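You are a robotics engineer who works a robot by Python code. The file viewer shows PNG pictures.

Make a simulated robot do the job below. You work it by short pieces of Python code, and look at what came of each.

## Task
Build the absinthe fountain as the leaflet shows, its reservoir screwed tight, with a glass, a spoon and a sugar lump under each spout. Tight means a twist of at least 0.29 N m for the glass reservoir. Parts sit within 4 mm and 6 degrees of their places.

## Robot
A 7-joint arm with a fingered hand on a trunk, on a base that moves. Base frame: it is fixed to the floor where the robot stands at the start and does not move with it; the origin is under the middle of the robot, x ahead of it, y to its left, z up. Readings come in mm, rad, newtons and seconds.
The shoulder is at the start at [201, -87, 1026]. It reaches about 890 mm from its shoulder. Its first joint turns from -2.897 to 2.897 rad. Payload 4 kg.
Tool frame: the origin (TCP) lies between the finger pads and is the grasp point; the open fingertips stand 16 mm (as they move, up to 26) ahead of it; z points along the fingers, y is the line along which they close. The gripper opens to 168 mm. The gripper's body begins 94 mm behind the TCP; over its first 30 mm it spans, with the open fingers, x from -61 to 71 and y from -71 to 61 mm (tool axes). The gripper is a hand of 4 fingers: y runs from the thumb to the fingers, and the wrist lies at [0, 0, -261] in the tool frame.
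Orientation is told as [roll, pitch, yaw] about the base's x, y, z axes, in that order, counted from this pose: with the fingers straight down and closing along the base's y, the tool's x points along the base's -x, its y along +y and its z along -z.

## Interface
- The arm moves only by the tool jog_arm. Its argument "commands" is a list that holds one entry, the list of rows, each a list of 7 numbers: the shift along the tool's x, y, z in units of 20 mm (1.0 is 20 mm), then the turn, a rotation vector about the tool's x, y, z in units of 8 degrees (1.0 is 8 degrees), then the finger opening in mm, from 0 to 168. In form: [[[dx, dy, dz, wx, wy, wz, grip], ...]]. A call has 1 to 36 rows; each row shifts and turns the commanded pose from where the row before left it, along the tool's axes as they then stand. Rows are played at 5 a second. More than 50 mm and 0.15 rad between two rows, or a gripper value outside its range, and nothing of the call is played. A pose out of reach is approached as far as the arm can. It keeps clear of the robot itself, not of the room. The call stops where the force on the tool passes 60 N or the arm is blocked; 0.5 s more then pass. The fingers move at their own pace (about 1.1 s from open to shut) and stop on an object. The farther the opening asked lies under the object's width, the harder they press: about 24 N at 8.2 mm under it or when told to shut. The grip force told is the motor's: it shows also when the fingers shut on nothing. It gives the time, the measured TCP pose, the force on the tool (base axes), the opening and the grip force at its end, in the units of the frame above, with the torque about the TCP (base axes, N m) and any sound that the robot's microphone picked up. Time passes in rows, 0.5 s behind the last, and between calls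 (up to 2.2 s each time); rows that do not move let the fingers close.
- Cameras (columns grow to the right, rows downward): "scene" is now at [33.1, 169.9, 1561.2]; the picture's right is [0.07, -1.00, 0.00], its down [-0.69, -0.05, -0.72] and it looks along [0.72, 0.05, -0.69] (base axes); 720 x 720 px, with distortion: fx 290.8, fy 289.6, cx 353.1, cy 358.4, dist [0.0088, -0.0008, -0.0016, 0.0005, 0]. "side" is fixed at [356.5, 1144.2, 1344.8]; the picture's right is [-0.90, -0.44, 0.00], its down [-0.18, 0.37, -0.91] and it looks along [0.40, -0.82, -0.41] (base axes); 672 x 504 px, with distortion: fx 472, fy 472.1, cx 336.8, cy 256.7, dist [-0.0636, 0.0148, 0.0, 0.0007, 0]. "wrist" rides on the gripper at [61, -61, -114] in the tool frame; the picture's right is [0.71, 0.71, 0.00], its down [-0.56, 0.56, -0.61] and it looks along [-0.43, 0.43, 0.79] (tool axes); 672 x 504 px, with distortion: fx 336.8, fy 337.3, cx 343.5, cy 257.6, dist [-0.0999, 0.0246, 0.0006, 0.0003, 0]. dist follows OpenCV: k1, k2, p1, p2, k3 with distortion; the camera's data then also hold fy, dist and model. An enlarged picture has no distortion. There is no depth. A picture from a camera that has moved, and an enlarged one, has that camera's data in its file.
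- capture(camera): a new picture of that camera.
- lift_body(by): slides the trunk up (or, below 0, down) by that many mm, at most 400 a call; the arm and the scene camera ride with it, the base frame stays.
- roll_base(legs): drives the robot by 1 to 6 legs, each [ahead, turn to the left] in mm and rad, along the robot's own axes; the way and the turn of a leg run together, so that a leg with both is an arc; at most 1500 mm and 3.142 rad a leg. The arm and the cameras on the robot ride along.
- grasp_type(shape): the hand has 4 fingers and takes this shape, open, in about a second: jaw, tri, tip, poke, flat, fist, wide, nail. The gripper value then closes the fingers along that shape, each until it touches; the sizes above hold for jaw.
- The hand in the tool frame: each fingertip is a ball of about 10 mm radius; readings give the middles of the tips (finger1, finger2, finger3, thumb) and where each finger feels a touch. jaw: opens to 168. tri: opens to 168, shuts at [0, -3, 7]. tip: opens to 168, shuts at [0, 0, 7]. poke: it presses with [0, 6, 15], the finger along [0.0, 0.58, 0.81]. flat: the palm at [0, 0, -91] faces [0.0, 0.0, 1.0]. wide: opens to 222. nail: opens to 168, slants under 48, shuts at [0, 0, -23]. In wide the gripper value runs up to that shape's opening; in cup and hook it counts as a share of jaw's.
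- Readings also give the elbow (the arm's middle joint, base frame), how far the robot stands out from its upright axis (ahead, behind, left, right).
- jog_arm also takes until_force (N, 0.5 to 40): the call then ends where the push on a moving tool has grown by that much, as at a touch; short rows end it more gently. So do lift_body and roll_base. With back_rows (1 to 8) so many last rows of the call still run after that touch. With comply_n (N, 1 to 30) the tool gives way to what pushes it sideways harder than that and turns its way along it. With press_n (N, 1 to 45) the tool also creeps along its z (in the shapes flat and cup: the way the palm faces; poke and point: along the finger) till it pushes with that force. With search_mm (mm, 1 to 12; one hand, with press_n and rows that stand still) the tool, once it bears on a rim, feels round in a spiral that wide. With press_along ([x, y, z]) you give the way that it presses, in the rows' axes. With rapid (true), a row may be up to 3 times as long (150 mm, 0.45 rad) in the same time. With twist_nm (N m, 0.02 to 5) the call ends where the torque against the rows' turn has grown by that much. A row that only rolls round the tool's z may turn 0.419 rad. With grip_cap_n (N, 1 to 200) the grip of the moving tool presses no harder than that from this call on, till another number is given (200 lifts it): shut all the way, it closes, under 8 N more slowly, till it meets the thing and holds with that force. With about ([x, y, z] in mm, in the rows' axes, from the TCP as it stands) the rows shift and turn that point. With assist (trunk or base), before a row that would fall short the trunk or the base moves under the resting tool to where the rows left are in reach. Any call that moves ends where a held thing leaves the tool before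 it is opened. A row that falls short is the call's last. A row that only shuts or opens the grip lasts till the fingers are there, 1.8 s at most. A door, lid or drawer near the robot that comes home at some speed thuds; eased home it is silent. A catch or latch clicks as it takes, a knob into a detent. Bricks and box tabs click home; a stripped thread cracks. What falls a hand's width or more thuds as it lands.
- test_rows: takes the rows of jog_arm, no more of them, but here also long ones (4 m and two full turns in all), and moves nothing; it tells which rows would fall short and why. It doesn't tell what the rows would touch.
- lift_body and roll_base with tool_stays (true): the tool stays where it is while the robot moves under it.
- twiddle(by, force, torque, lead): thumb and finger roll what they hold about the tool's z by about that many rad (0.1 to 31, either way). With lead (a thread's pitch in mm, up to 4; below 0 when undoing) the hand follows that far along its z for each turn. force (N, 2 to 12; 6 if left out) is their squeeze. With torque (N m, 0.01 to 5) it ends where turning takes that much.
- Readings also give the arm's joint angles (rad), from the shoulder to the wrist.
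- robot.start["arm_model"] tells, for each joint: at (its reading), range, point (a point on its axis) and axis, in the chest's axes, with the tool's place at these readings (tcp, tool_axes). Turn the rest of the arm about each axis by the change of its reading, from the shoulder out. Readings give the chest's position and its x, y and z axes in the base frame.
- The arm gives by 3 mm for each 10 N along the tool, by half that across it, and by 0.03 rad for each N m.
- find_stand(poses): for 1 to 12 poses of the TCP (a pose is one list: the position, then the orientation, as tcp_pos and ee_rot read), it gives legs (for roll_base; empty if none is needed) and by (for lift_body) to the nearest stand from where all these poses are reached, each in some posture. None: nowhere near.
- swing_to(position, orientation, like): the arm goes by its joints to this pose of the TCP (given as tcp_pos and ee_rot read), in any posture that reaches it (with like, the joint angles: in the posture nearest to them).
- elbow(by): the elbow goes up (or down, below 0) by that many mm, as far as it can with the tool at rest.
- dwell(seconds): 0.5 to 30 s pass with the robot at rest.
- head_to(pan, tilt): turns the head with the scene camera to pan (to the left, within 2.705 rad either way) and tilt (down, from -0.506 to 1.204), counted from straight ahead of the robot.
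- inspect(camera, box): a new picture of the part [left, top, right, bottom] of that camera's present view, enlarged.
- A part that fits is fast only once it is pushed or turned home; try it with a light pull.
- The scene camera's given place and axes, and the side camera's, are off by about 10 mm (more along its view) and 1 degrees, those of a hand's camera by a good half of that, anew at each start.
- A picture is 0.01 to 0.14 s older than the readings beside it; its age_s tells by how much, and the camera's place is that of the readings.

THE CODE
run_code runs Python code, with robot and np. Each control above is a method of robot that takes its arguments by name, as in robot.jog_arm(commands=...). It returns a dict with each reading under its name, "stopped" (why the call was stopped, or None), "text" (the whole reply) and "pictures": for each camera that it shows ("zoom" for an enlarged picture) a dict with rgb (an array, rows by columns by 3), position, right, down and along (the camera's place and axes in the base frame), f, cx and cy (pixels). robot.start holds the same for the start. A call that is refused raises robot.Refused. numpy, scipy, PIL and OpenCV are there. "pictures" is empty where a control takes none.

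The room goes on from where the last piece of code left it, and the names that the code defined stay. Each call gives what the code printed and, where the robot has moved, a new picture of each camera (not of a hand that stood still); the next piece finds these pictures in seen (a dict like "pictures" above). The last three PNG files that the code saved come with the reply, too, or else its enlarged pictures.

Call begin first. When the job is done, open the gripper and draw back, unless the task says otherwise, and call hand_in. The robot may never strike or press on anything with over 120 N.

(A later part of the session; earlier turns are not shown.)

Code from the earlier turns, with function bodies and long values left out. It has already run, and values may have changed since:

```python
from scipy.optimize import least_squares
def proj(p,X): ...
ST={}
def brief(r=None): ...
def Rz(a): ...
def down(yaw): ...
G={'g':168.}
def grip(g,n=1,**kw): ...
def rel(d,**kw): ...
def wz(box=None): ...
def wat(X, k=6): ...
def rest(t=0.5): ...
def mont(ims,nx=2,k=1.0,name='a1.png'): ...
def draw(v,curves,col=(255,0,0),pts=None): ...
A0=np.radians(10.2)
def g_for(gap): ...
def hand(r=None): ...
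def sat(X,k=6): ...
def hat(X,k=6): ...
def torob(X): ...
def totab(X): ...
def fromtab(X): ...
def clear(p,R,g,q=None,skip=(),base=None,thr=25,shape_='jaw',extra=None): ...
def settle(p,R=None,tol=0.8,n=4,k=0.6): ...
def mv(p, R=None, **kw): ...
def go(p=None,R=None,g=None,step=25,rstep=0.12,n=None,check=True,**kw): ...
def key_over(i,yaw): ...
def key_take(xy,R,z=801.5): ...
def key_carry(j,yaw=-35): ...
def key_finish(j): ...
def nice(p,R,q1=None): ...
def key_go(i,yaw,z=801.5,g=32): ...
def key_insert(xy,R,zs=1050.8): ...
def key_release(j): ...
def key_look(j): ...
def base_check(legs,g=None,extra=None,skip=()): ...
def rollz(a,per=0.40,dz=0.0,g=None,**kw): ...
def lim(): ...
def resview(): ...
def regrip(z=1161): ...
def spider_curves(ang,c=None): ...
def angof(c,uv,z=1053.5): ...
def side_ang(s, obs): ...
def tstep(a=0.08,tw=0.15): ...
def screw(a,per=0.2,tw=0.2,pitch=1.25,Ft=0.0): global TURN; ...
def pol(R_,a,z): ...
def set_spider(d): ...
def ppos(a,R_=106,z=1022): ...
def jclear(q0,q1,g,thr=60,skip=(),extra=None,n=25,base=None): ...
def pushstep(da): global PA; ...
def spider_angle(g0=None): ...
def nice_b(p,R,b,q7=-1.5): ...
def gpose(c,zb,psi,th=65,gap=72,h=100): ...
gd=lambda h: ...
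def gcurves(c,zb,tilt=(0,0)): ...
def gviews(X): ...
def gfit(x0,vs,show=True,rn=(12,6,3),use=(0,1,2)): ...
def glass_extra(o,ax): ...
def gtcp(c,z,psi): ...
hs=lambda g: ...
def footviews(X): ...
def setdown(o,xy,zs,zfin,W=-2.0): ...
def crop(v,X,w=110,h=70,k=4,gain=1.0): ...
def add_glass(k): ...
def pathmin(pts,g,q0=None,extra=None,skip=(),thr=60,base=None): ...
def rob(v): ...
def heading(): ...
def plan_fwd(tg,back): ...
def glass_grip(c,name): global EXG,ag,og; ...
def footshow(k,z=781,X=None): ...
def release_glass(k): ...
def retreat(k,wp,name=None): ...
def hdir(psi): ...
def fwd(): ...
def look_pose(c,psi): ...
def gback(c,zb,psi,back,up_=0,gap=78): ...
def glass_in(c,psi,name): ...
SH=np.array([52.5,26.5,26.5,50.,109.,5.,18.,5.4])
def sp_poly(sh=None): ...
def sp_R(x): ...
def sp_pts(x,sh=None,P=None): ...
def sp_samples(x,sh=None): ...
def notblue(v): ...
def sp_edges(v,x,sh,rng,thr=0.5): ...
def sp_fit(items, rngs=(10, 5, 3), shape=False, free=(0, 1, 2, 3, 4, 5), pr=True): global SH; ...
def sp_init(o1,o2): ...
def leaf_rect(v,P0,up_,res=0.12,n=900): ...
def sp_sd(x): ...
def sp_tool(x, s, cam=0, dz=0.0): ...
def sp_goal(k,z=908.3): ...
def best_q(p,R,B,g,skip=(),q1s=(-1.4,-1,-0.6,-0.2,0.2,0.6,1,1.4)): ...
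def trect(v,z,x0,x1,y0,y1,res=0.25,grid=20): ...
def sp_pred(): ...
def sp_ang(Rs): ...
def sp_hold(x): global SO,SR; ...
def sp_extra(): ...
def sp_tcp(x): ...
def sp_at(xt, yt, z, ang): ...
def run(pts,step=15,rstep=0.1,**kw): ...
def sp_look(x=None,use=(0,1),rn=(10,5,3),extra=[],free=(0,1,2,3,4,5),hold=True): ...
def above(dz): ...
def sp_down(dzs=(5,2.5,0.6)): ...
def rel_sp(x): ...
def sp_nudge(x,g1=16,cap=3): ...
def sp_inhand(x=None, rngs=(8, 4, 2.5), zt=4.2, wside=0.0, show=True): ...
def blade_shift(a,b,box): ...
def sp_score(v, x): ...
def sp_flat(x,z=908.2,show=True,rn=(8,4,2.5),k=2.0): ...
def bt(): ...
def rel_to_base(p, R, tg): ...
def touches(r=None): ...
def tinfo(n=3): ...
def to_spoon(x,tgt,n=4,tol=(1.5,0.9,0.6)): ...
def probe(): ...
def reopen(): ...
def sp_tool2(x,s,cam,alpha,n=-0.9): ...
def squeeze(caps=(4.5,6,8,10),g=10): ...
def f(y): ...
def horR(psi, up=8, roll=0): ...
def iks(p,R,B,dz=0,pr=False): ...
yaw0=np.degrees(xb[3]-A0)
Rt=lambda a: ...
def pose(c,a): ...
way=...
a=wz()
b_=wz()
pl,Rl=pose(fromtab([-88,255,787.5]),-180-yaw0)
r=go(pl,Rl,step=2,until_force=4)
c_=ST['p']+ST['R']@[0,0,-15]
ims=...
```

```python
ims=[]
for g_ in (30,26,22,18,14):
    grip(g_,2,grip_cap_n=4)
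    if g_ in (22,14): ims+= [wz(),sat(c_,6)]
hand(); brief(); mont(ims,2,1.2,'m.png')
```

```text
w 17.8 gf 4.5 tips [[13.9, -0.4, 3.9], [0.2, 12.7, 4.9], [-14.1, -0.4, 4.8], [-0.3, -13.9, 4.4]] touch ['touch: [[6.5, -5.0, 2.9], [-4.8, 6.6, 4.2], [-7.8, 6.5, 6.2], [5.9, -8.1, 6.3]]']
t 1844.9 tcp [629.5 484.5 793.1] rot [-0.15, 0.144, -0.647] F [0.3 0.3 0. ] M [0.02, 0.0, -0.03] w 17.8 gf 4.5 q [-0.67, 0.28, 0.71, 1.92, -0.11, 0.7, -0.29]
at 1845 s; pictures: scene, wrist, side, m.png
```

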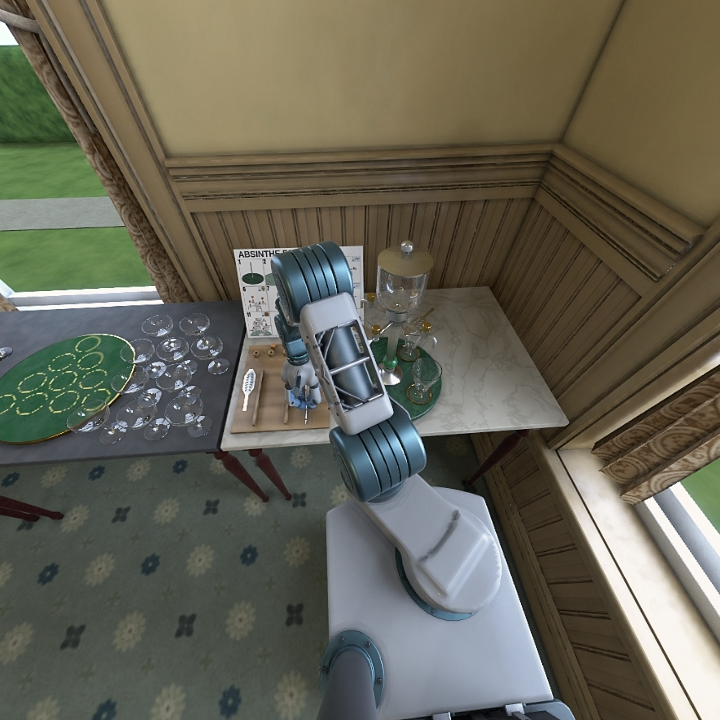

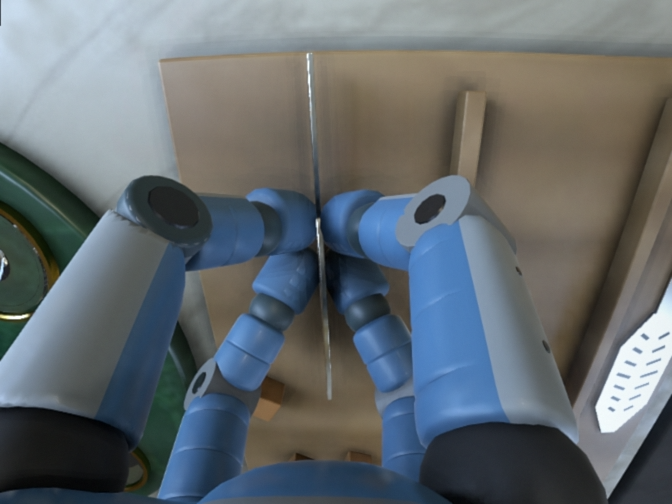

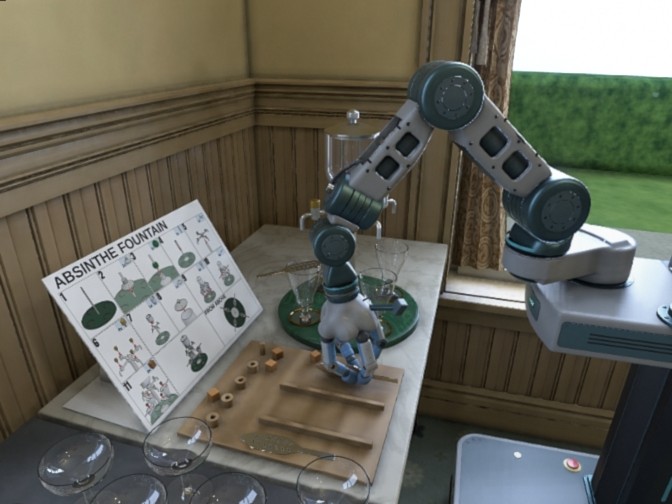

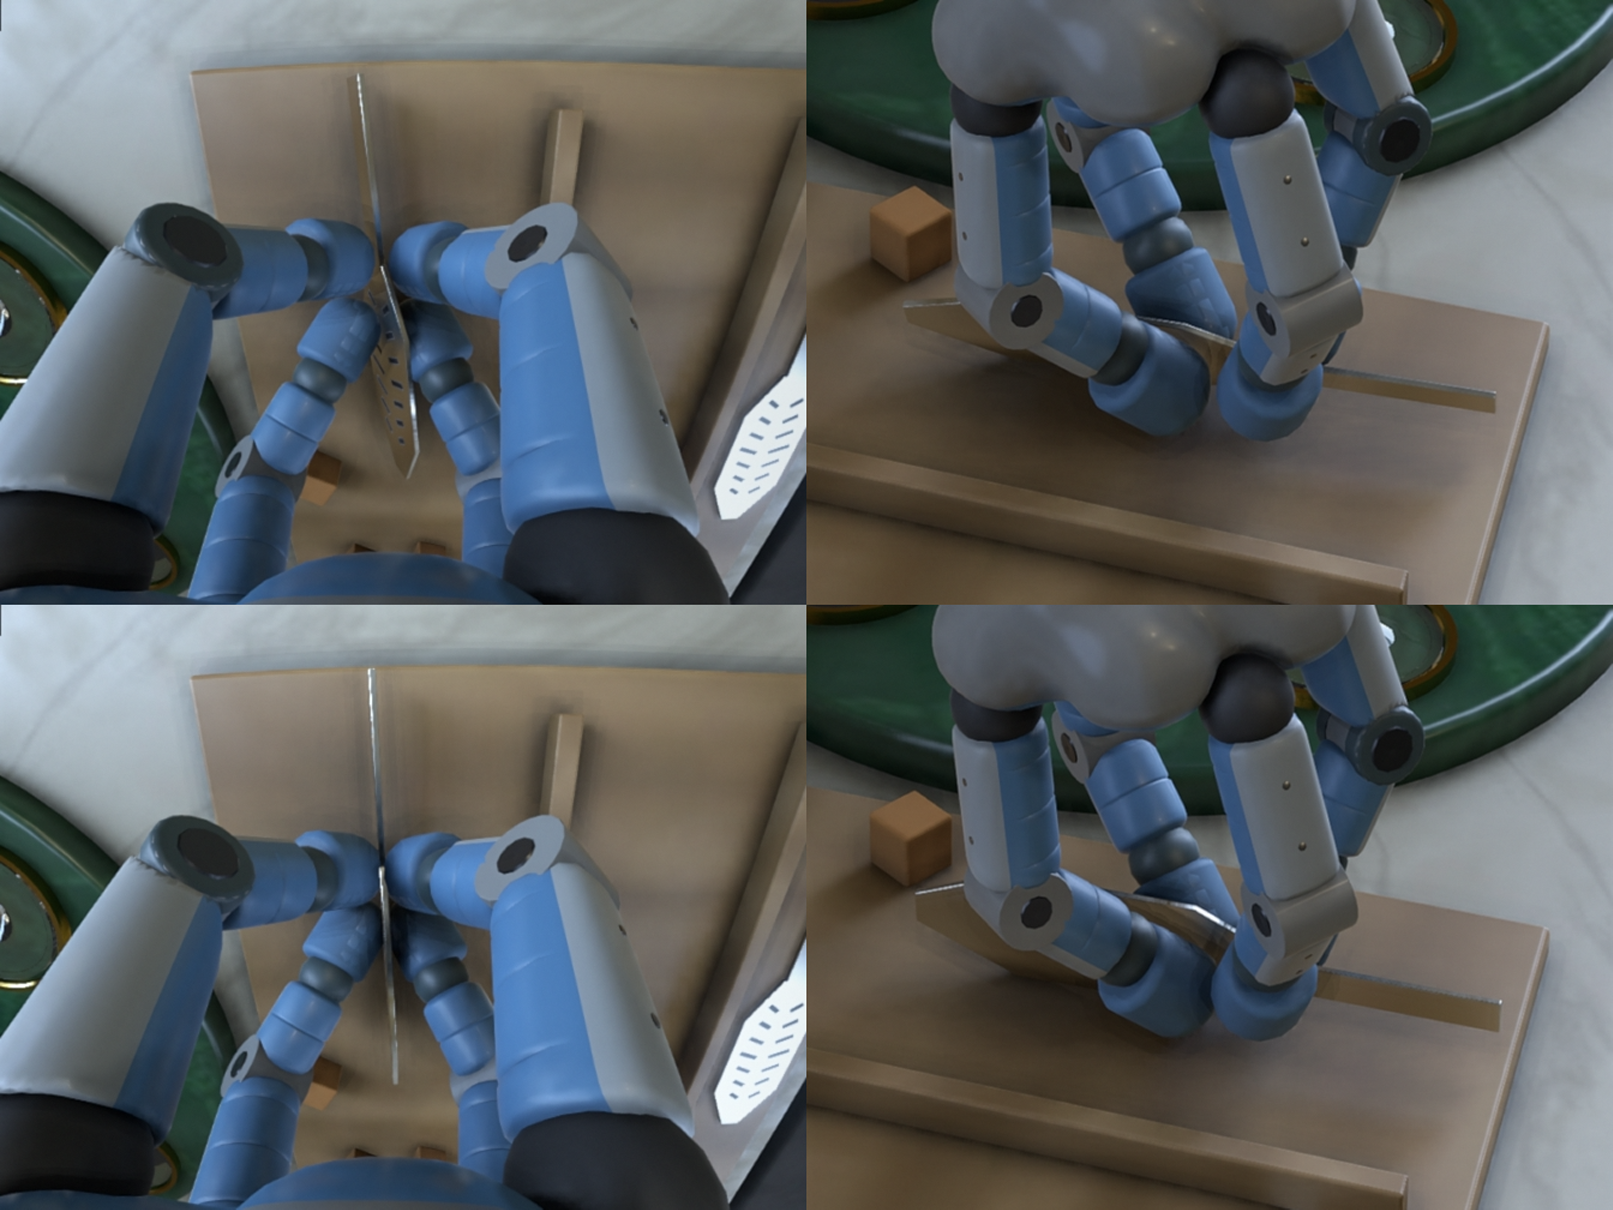

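```python
def sp_edge_fit(x0,rn=(12,7,4),free=(0,1,2,3,4),show=True,usehead=False):
    c_=x0[:3]+sp_R(x0)@[25,0,0]; vs=[sat(c_,6),wat(c_,1.3),hat(c_,6)]
    x=np.array(x0,float); free=list(free)
    for rng in rn:
        E=[(v,sp_edges(v,x,SH,rng)) for v in ([vs[0],vs[2]] if usehead else vs[:1])]
        def f(y):
            z=x.copy(); z[free]=y; A,_=sp_samples(z,SH); out=[]
            for v,e in E:
                r_=((proj(v,A[e[:,0].astype(int)])-e[:,1:3])*e[:,3:5]).sum(1); out.append(np.sign(r_)*0.8*np.sqrt(np.log1p((r_/0.8)**2)))
            Rz_=sp_R(z); T=Rz_.T@(ST['p']+ST['R']@[0,0,5]-z[:3]); nt=ST['R'].T@Rz_[:,2]
            out.append([(T[2]+1)*2,nt[2]*60,(nt[0]-nt[1])*60]); return np.concatenate(out)
        s=least_squares(f,x[free],x_scale=np.array([1,1,1,.02,.02,.05])[free]); x[free]=s.x
    print('tab',totab(x[:3]),np.degrees(x[3:]-[A0,0,0]),'tips at',rel_sp(x),'med',np.median(np.abs(s.fun)).round(2),len(s.fun))
    if show: mont([draw(vs[0],[sp_pts(x)]),draw(vs[1],[sp_pts(x)]),draw(vs[2],[sp_pts(x)])[100:604,24:]],2,1.2,'m.png')
    return x
x0=np.r_[0,0,0,A0+np.pi+np.radians(2),0,np.radians(-90)]; print(Rz(-A0)@sp_R(x0))
x0[:3]=ST['p']+ST['R']@[0,0,5]-sp_R(x0)@[37,0,-1]; x0[2]=788.5
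xe=sp_edge_fit(x0,free=(0,1,2,3,4,5))
```

```text
[[-1.    0.    0.03]
 [-0.03 -0.   -1.  ]
 [ 0.   -1.    0.  ]]
tab [-56.36 254.8  788.38] [178.53   1.09 -89.48] tips at [32.73  1.76 -1.  ] med 0.78 45
at 1845 s; pictures: m.png
```

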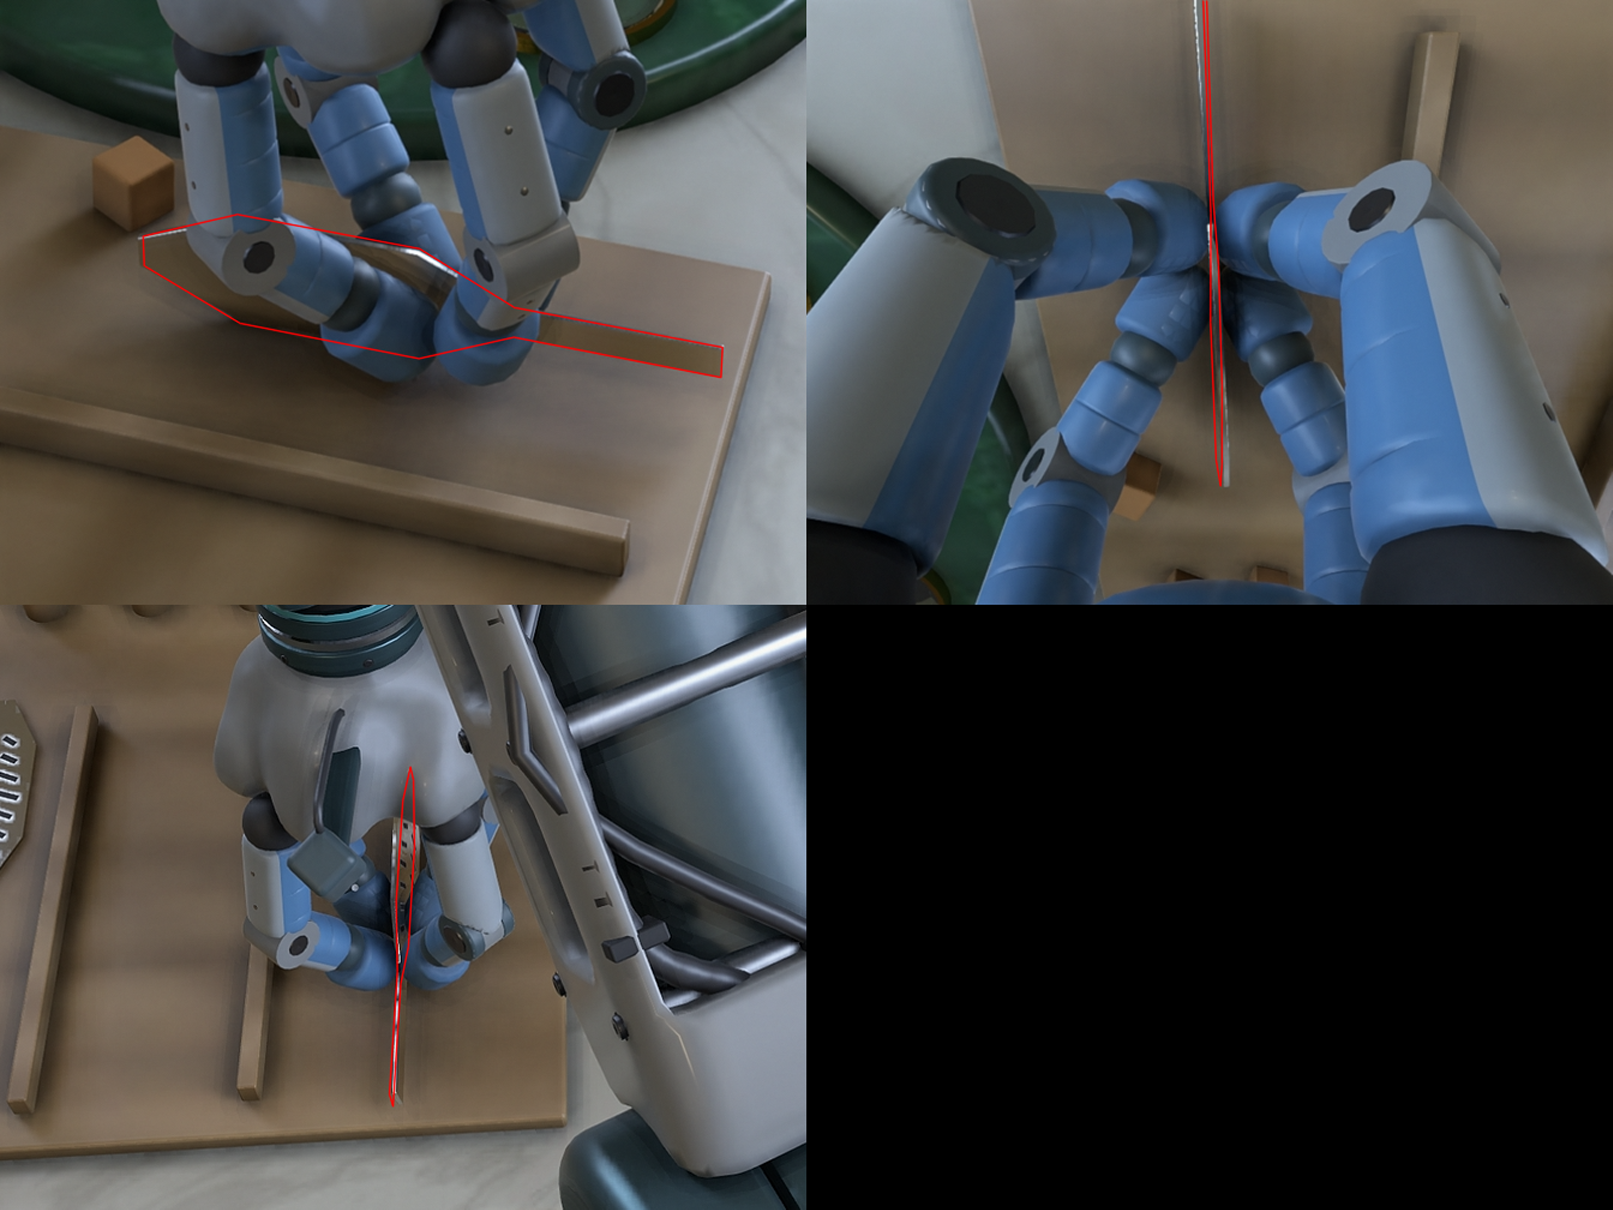

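```python
grip(14,2,grip_cap_n=1.5); hand(); a0=wz([220,30,450,430])
grip(21,3,grip_cap_n=3); hand(); a1=wz([220,30,450,430])
mont([a0,a1],2,1.2,'m.png')
```

```text
w 15.7 gf 2.4 tips [[14.3, -0.3, 4.8], [0.2, 14.0, 5.1], [-15.2, -0.1, 5.5], [-0.3, -15.1, 5.1]] touch ['touch: [-, [-6.1, 8.0, 4.1], [-8.1, 5.7, 5.3], -]']
w 20.5 gf 0.0 tips [[20.5, -0.1, 5.2], [0.1, 19.8, 6.6], [-19.5, -0.1, 6.4], [-0.1, -19.9, 7.2]] touch []
at 1847 s; pictures: scene, wrist, side, m.png
```

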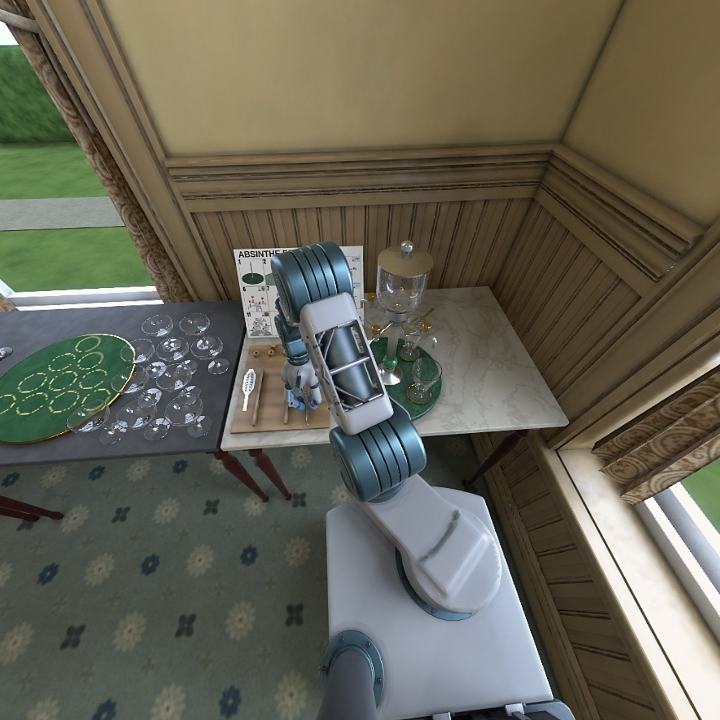

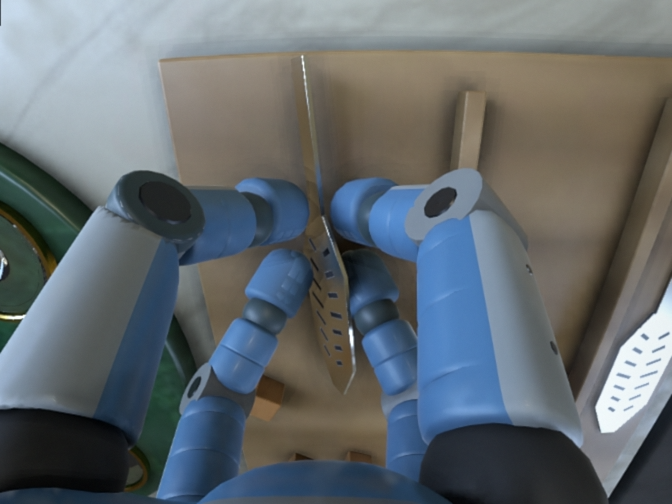

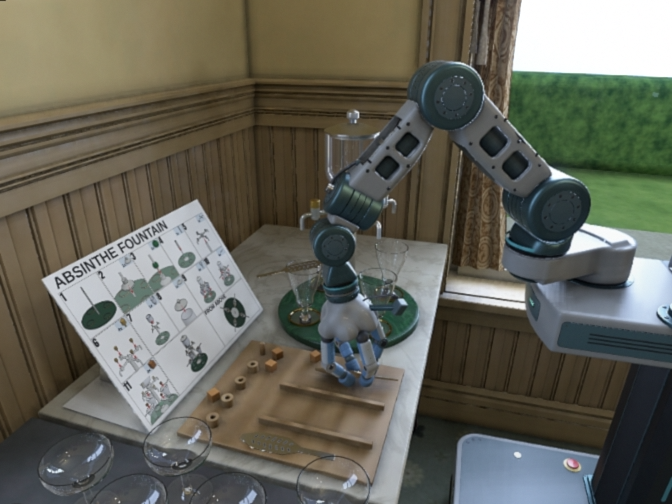

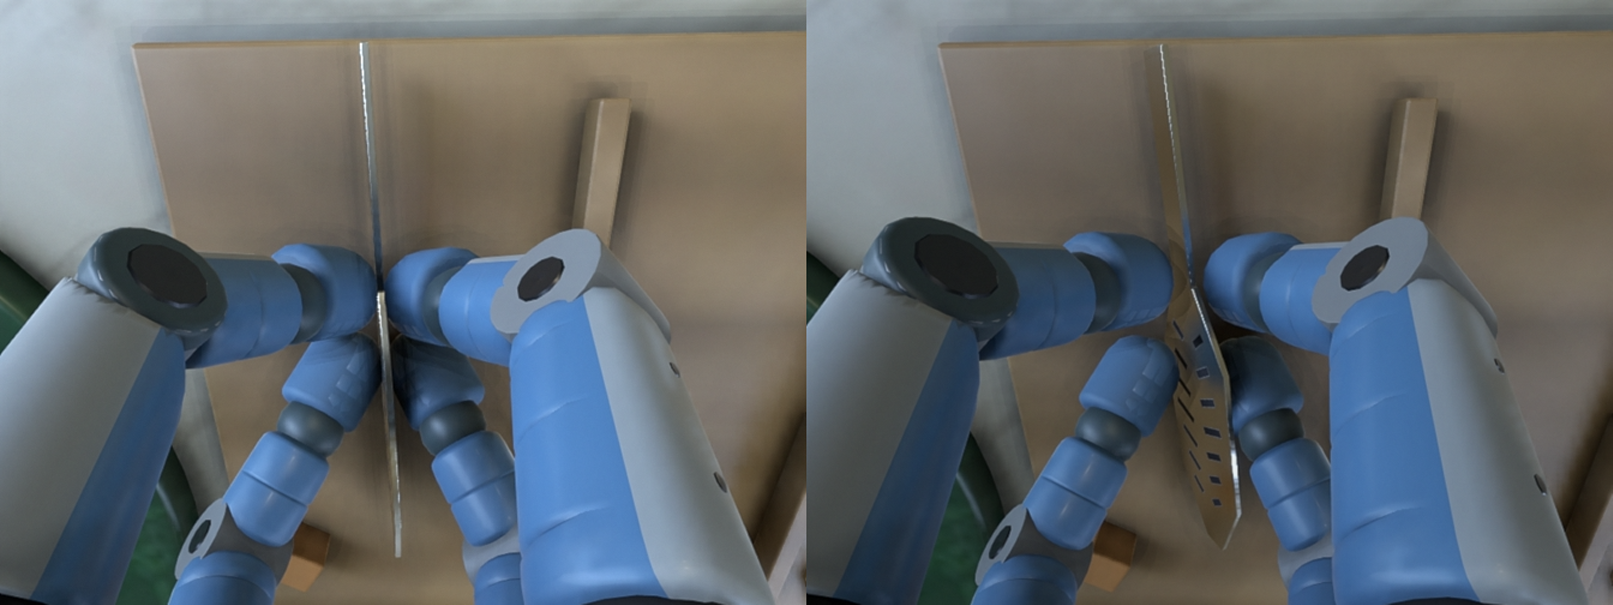

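```python
def tipc(): return ST['p']+ST['R']@[0,0,5.5]
print(totab(tipc()))
Rv=down(A0+np.radians(180+0.5-225))
cT=tipc()+hdir(180)*14; cT[2]=787.5
r=mv(cT-Rv@[0,0,5.5],Rv,step=2); rest(0.5); print(totab(tipc())); a0=wz([220,30,450,430]); s0=sat(tipc(),6)
grip(12,5,grip_cap_n=1); hand(); a1=wz([220,30,450,430]); s1=sat(tipc(),6)
mont([a0,a1,s0,s1],2,1.2,'m.png')
```

```text
[-88.96 256.73 787.62]
[-100.48  256.52  787.6 ]
w 14.1 gf 0.6 tips [[17.6, -0.2, 5.8], [-0.3, 15.9, 6.3], [-16.3, 0.4, 7.4], [-0.9, -15.3, 5.9]] touch ['touch: [-, [-5.3, 10.7, 1.2], [-12.8, 6.7, 14.2], -]']
at 1850 s; pictures: scene, wrist, side, m.png
```

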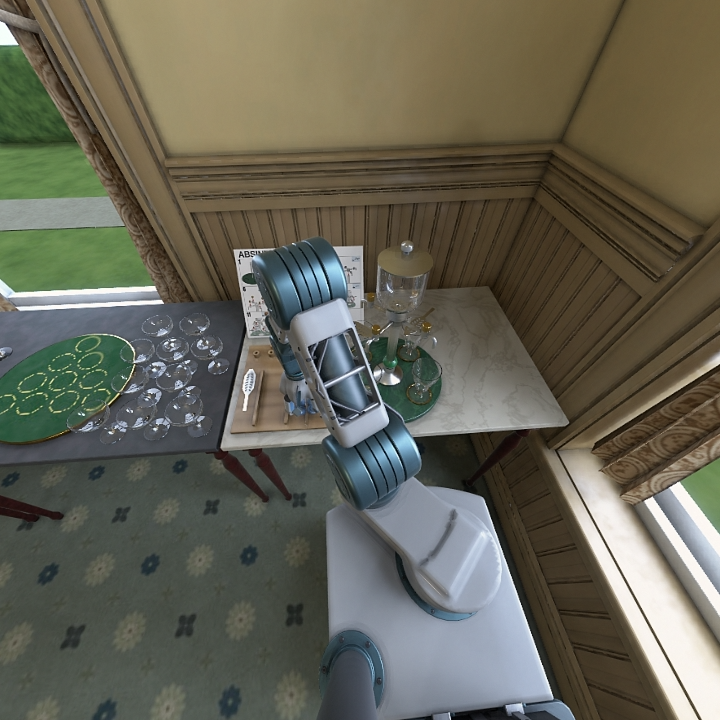

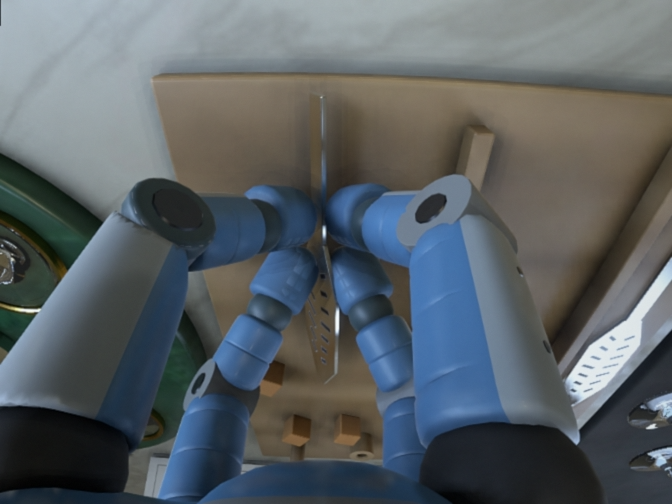

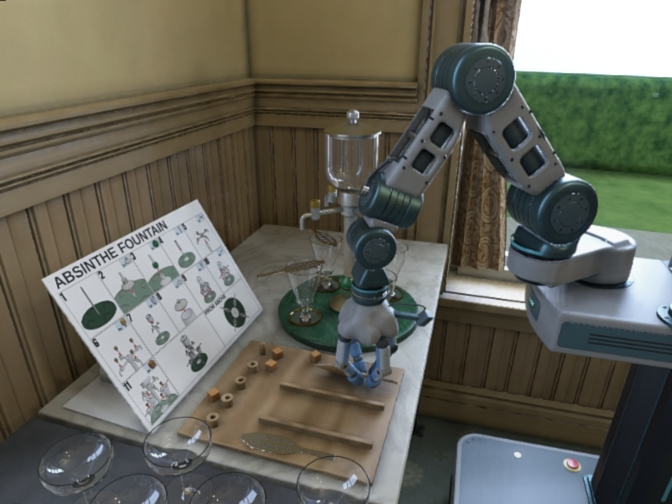

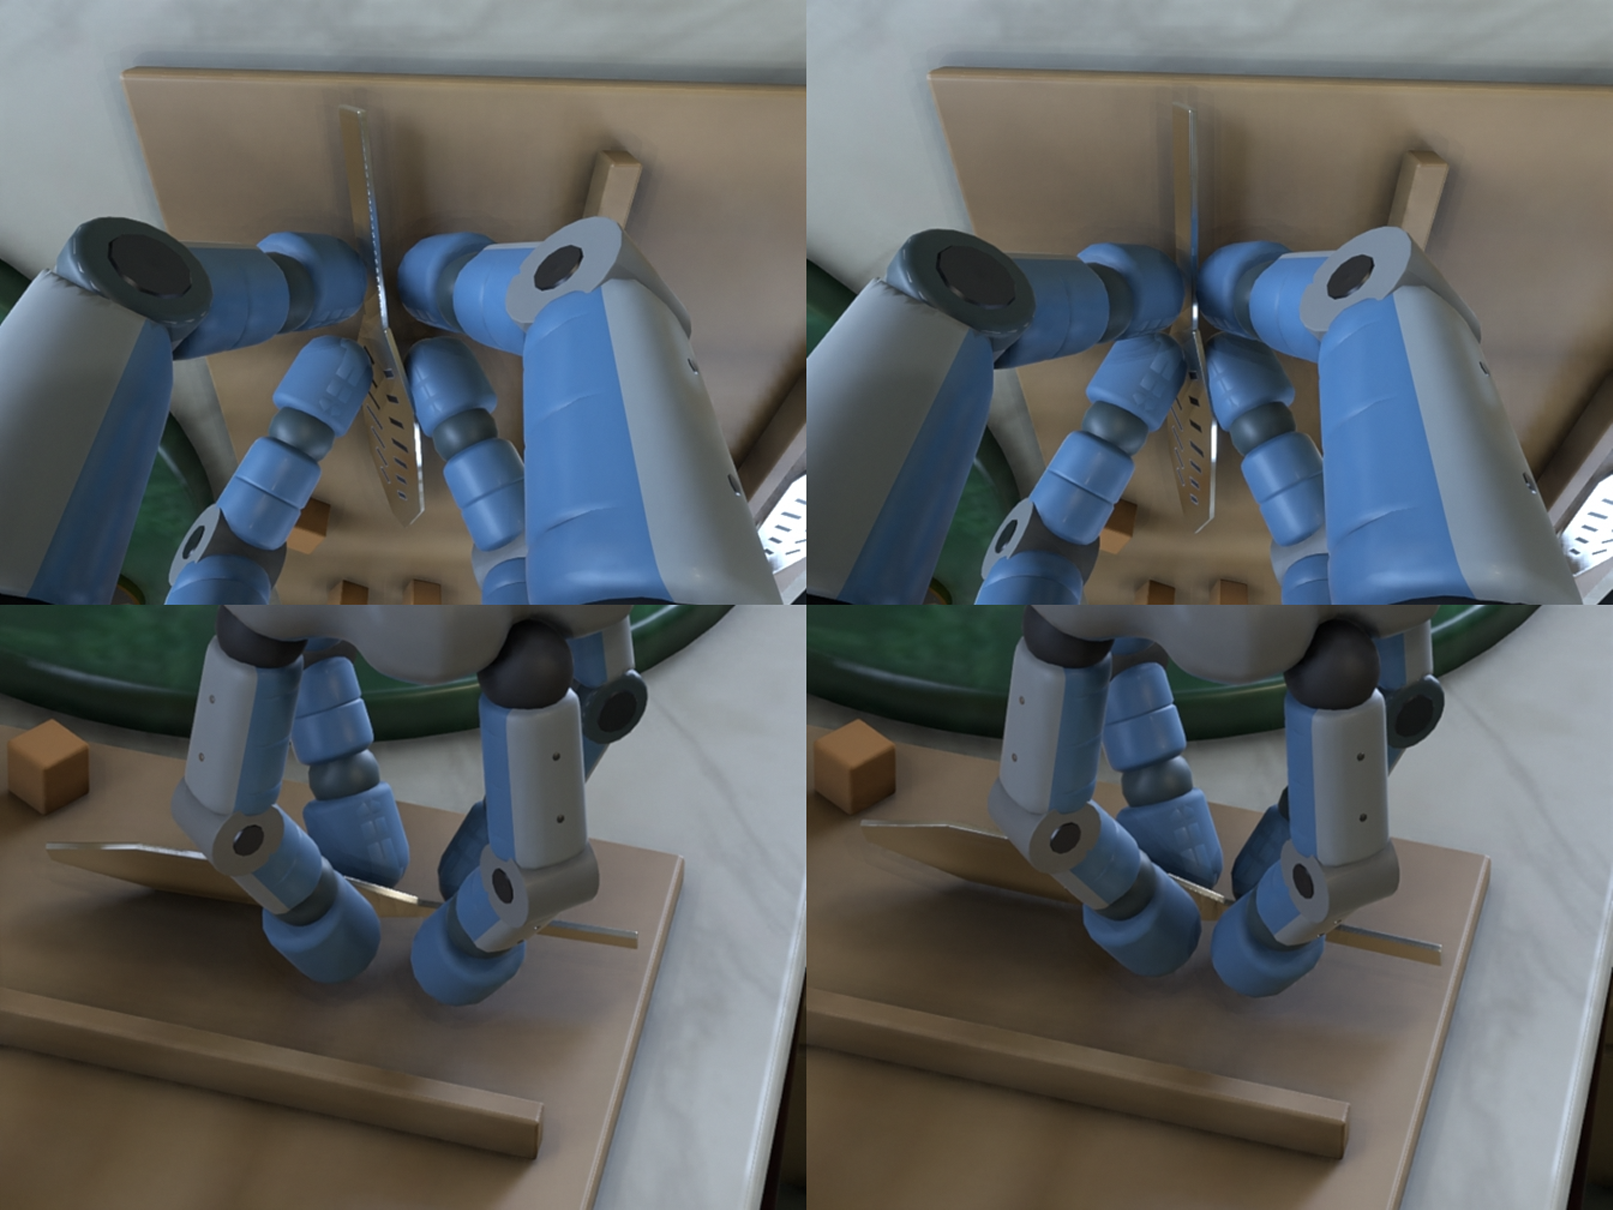

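```python
grip(9,4,grip_cap_n=4); hand()
xe=sp_edge_fit(xe,free=(0,1,2,3,4,5),show=False)
grip(9,3,grip_cap_n=1); hand()
rel(hdir(180)*8,step=2,check=False); rest(0.5); hand()
xe=sp_edge_fit(xe,rn=(30,16,8,4),free=(0,1,2,3,4,5))
```

```text
w 14.0 gf 3.2 tips [[13.8, 0.1, 4.3], [0.1, 12.8, 5.1], [-13.6, -0.2, 4.9], [-0.5, -14.1, 6.5]] touch ['touch: [[7.6, -5.4, 3.3], [-5.1, 6.6, 4.3], [-7.7, 5.8, 6.5], [6.5, -7.7, 6.8]]']
tab [-57.74 255.97 790.51] [180.71  -3.15 -87.61] tips at [42.98  1.01 -1.04] med 0.56 46
w 14.5 gf 2.0 tips [[15.5, 0.3, 5.0], [0.3, 14.0, 6.1], [-13.9, -0.2, 6.1], [0.1, -14.8, 5.8]] touch ['touch: [-, [-5.7, 7.9, 4.2], [-8.4, 6.5, 6.9], -]']
STOPPED stopped in row 2: the held thing left the tool; the commanded pose is now the measured one
w 13.4 gf 0.0 tips [[16.0, 0.1, 6.0], [0.0, 15.1, 5.9], [-16.3, -0.1, 6.8], [-0.2, -15.6, 6.8]] touch []
tab [-57.57 256.26 790.13] [180.65  -1.59 -88.55] tips at [43.46  2.   -0.99] med 0.77 44
at 1854 s; pictures: scene, wrist, side, m.png
```

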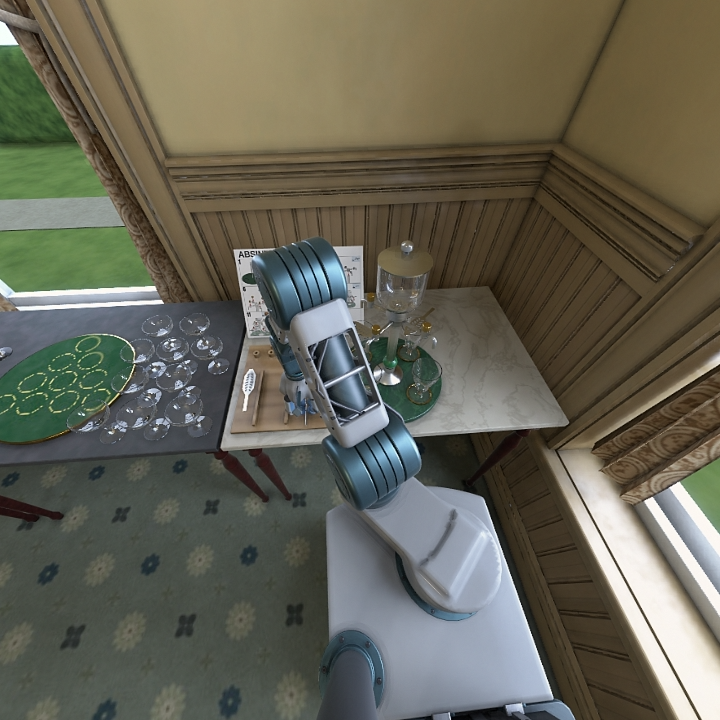

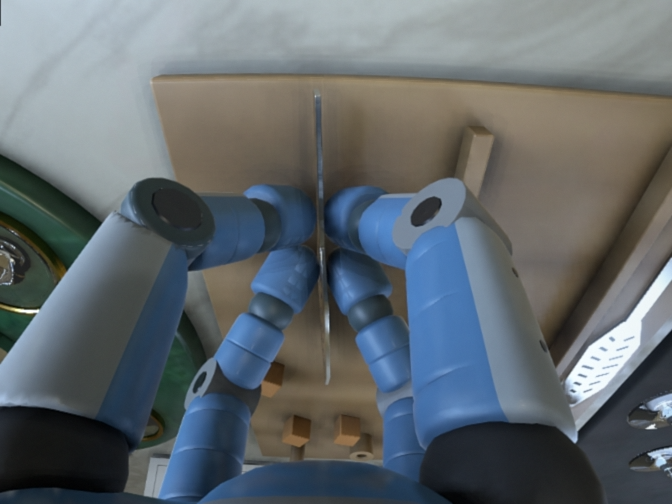

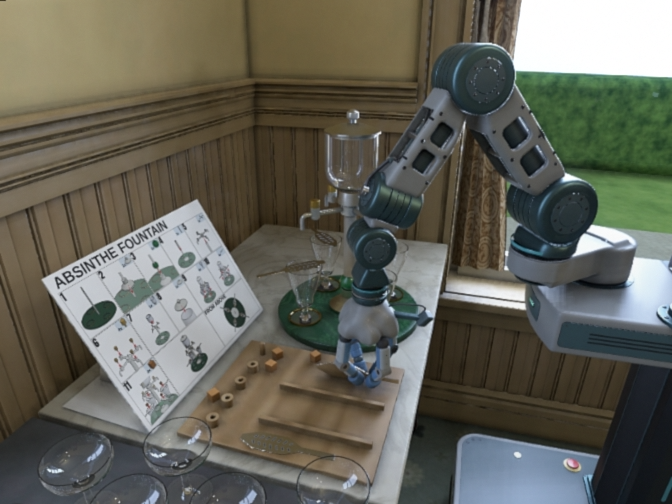

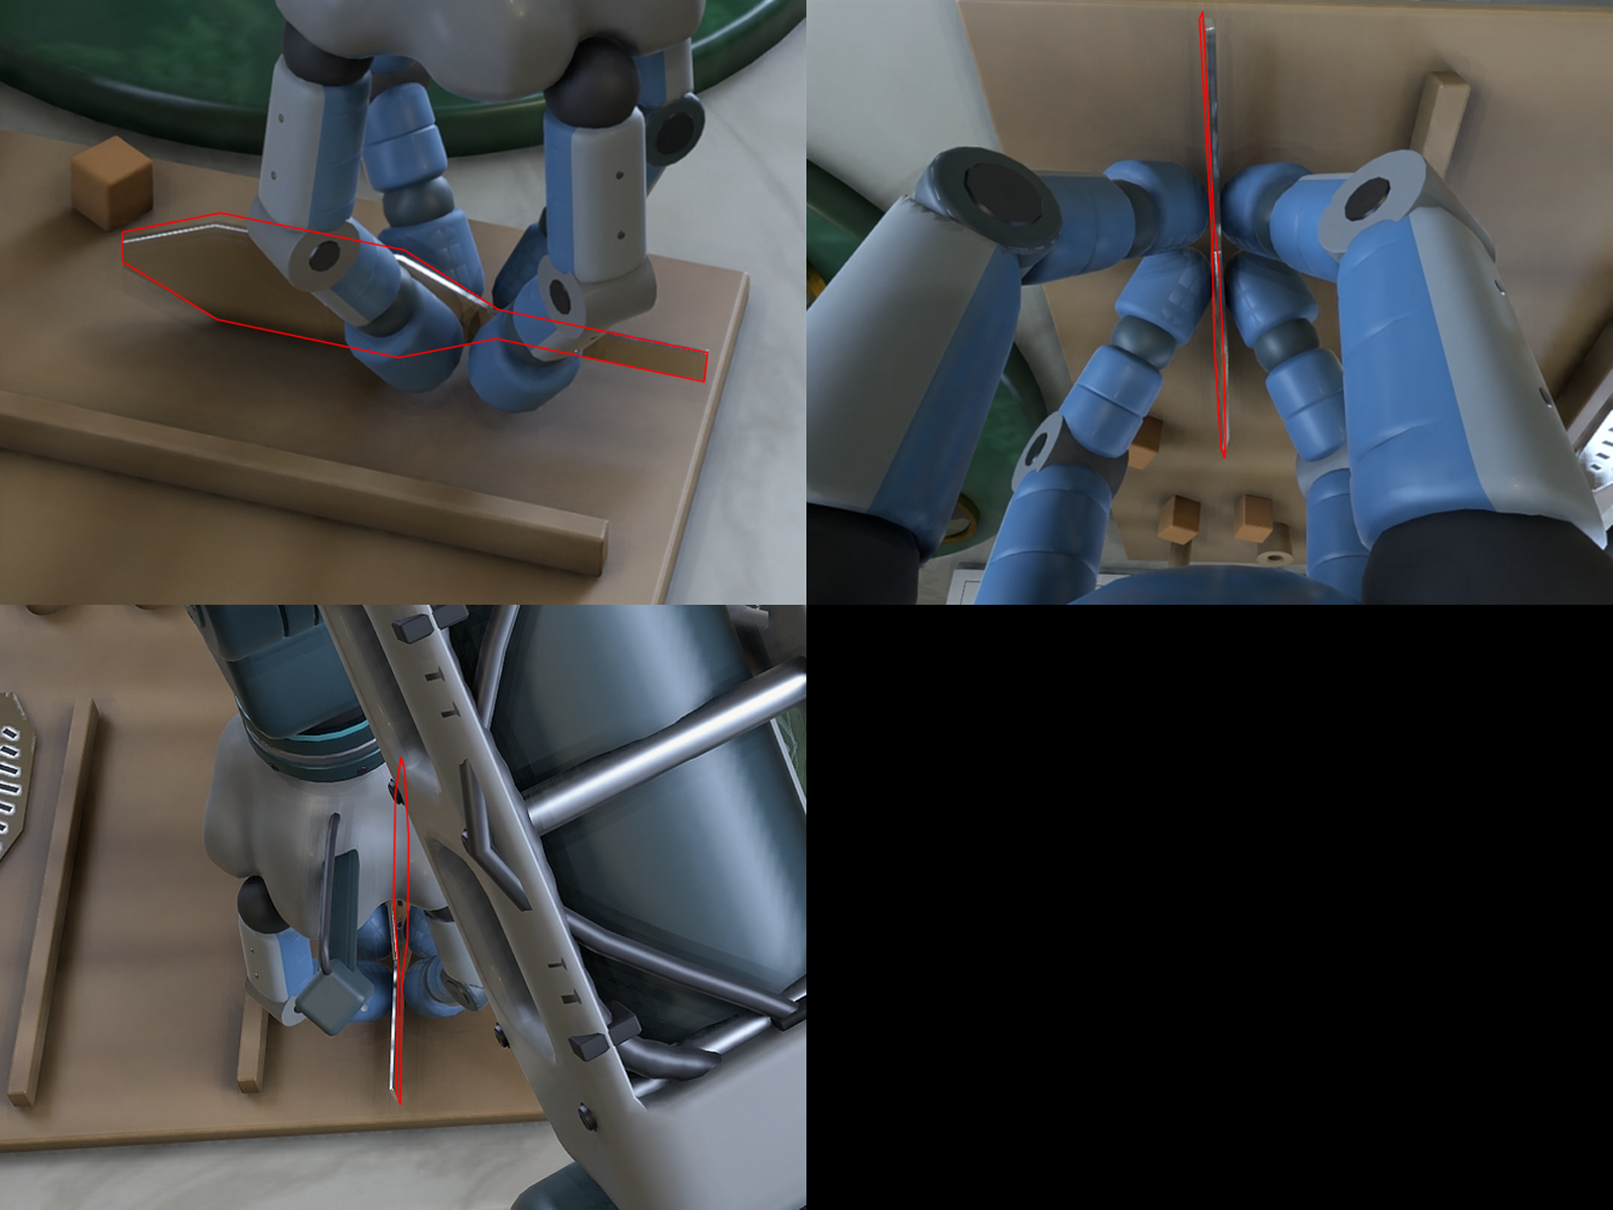

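```python
G['g']=13.0
c_start=tipc().copy(); ims=[]
for i in range(3):
    tgt=c_start+hdir(180.3)*11*(i+1); tgt[2]=788
    r=mv(ST['p']+tgt-tipc(),step=2); rest(0.5); hand(); print(totab(tipc()))
    ims+=[wz([220,30,450,430]),sat(fromtab([-85,256,788]),6)]
    if r['stopped'] or any(t is not None for t in touches()): break
mont(ims,2,1,'m.png')
```

```text
w 13.8 gf 0.1 tips [[16.0, 0.1, 6.0], [0.3, 15.9, 7.1], [-15.6, -0.2, 5.3], [-0.2, -15.6, 6.8]] touch []
[-112.12  256.79  791.1 ]
w 13.8 gf 0.0 tips [[16.0, 0.1, 6.0], [0.3, 15.9, 7.1], [-15.6, -0.2, 5.3], [-0.2, -15.6, 6.8]] touch []
[-123.22  255.53  788.4 ]
w 13.8 gf 0.1 tips [[16.0, 0.1, 6.0], [0.3, 15.9, 7.1], [-15.6, -0.2, 5.3], [-0.2, -15.6, 6.8]] touch []
[-134.58  256.77  786.5 ]
at 1860 s; pictures: scene, wrist, side, m.png
```

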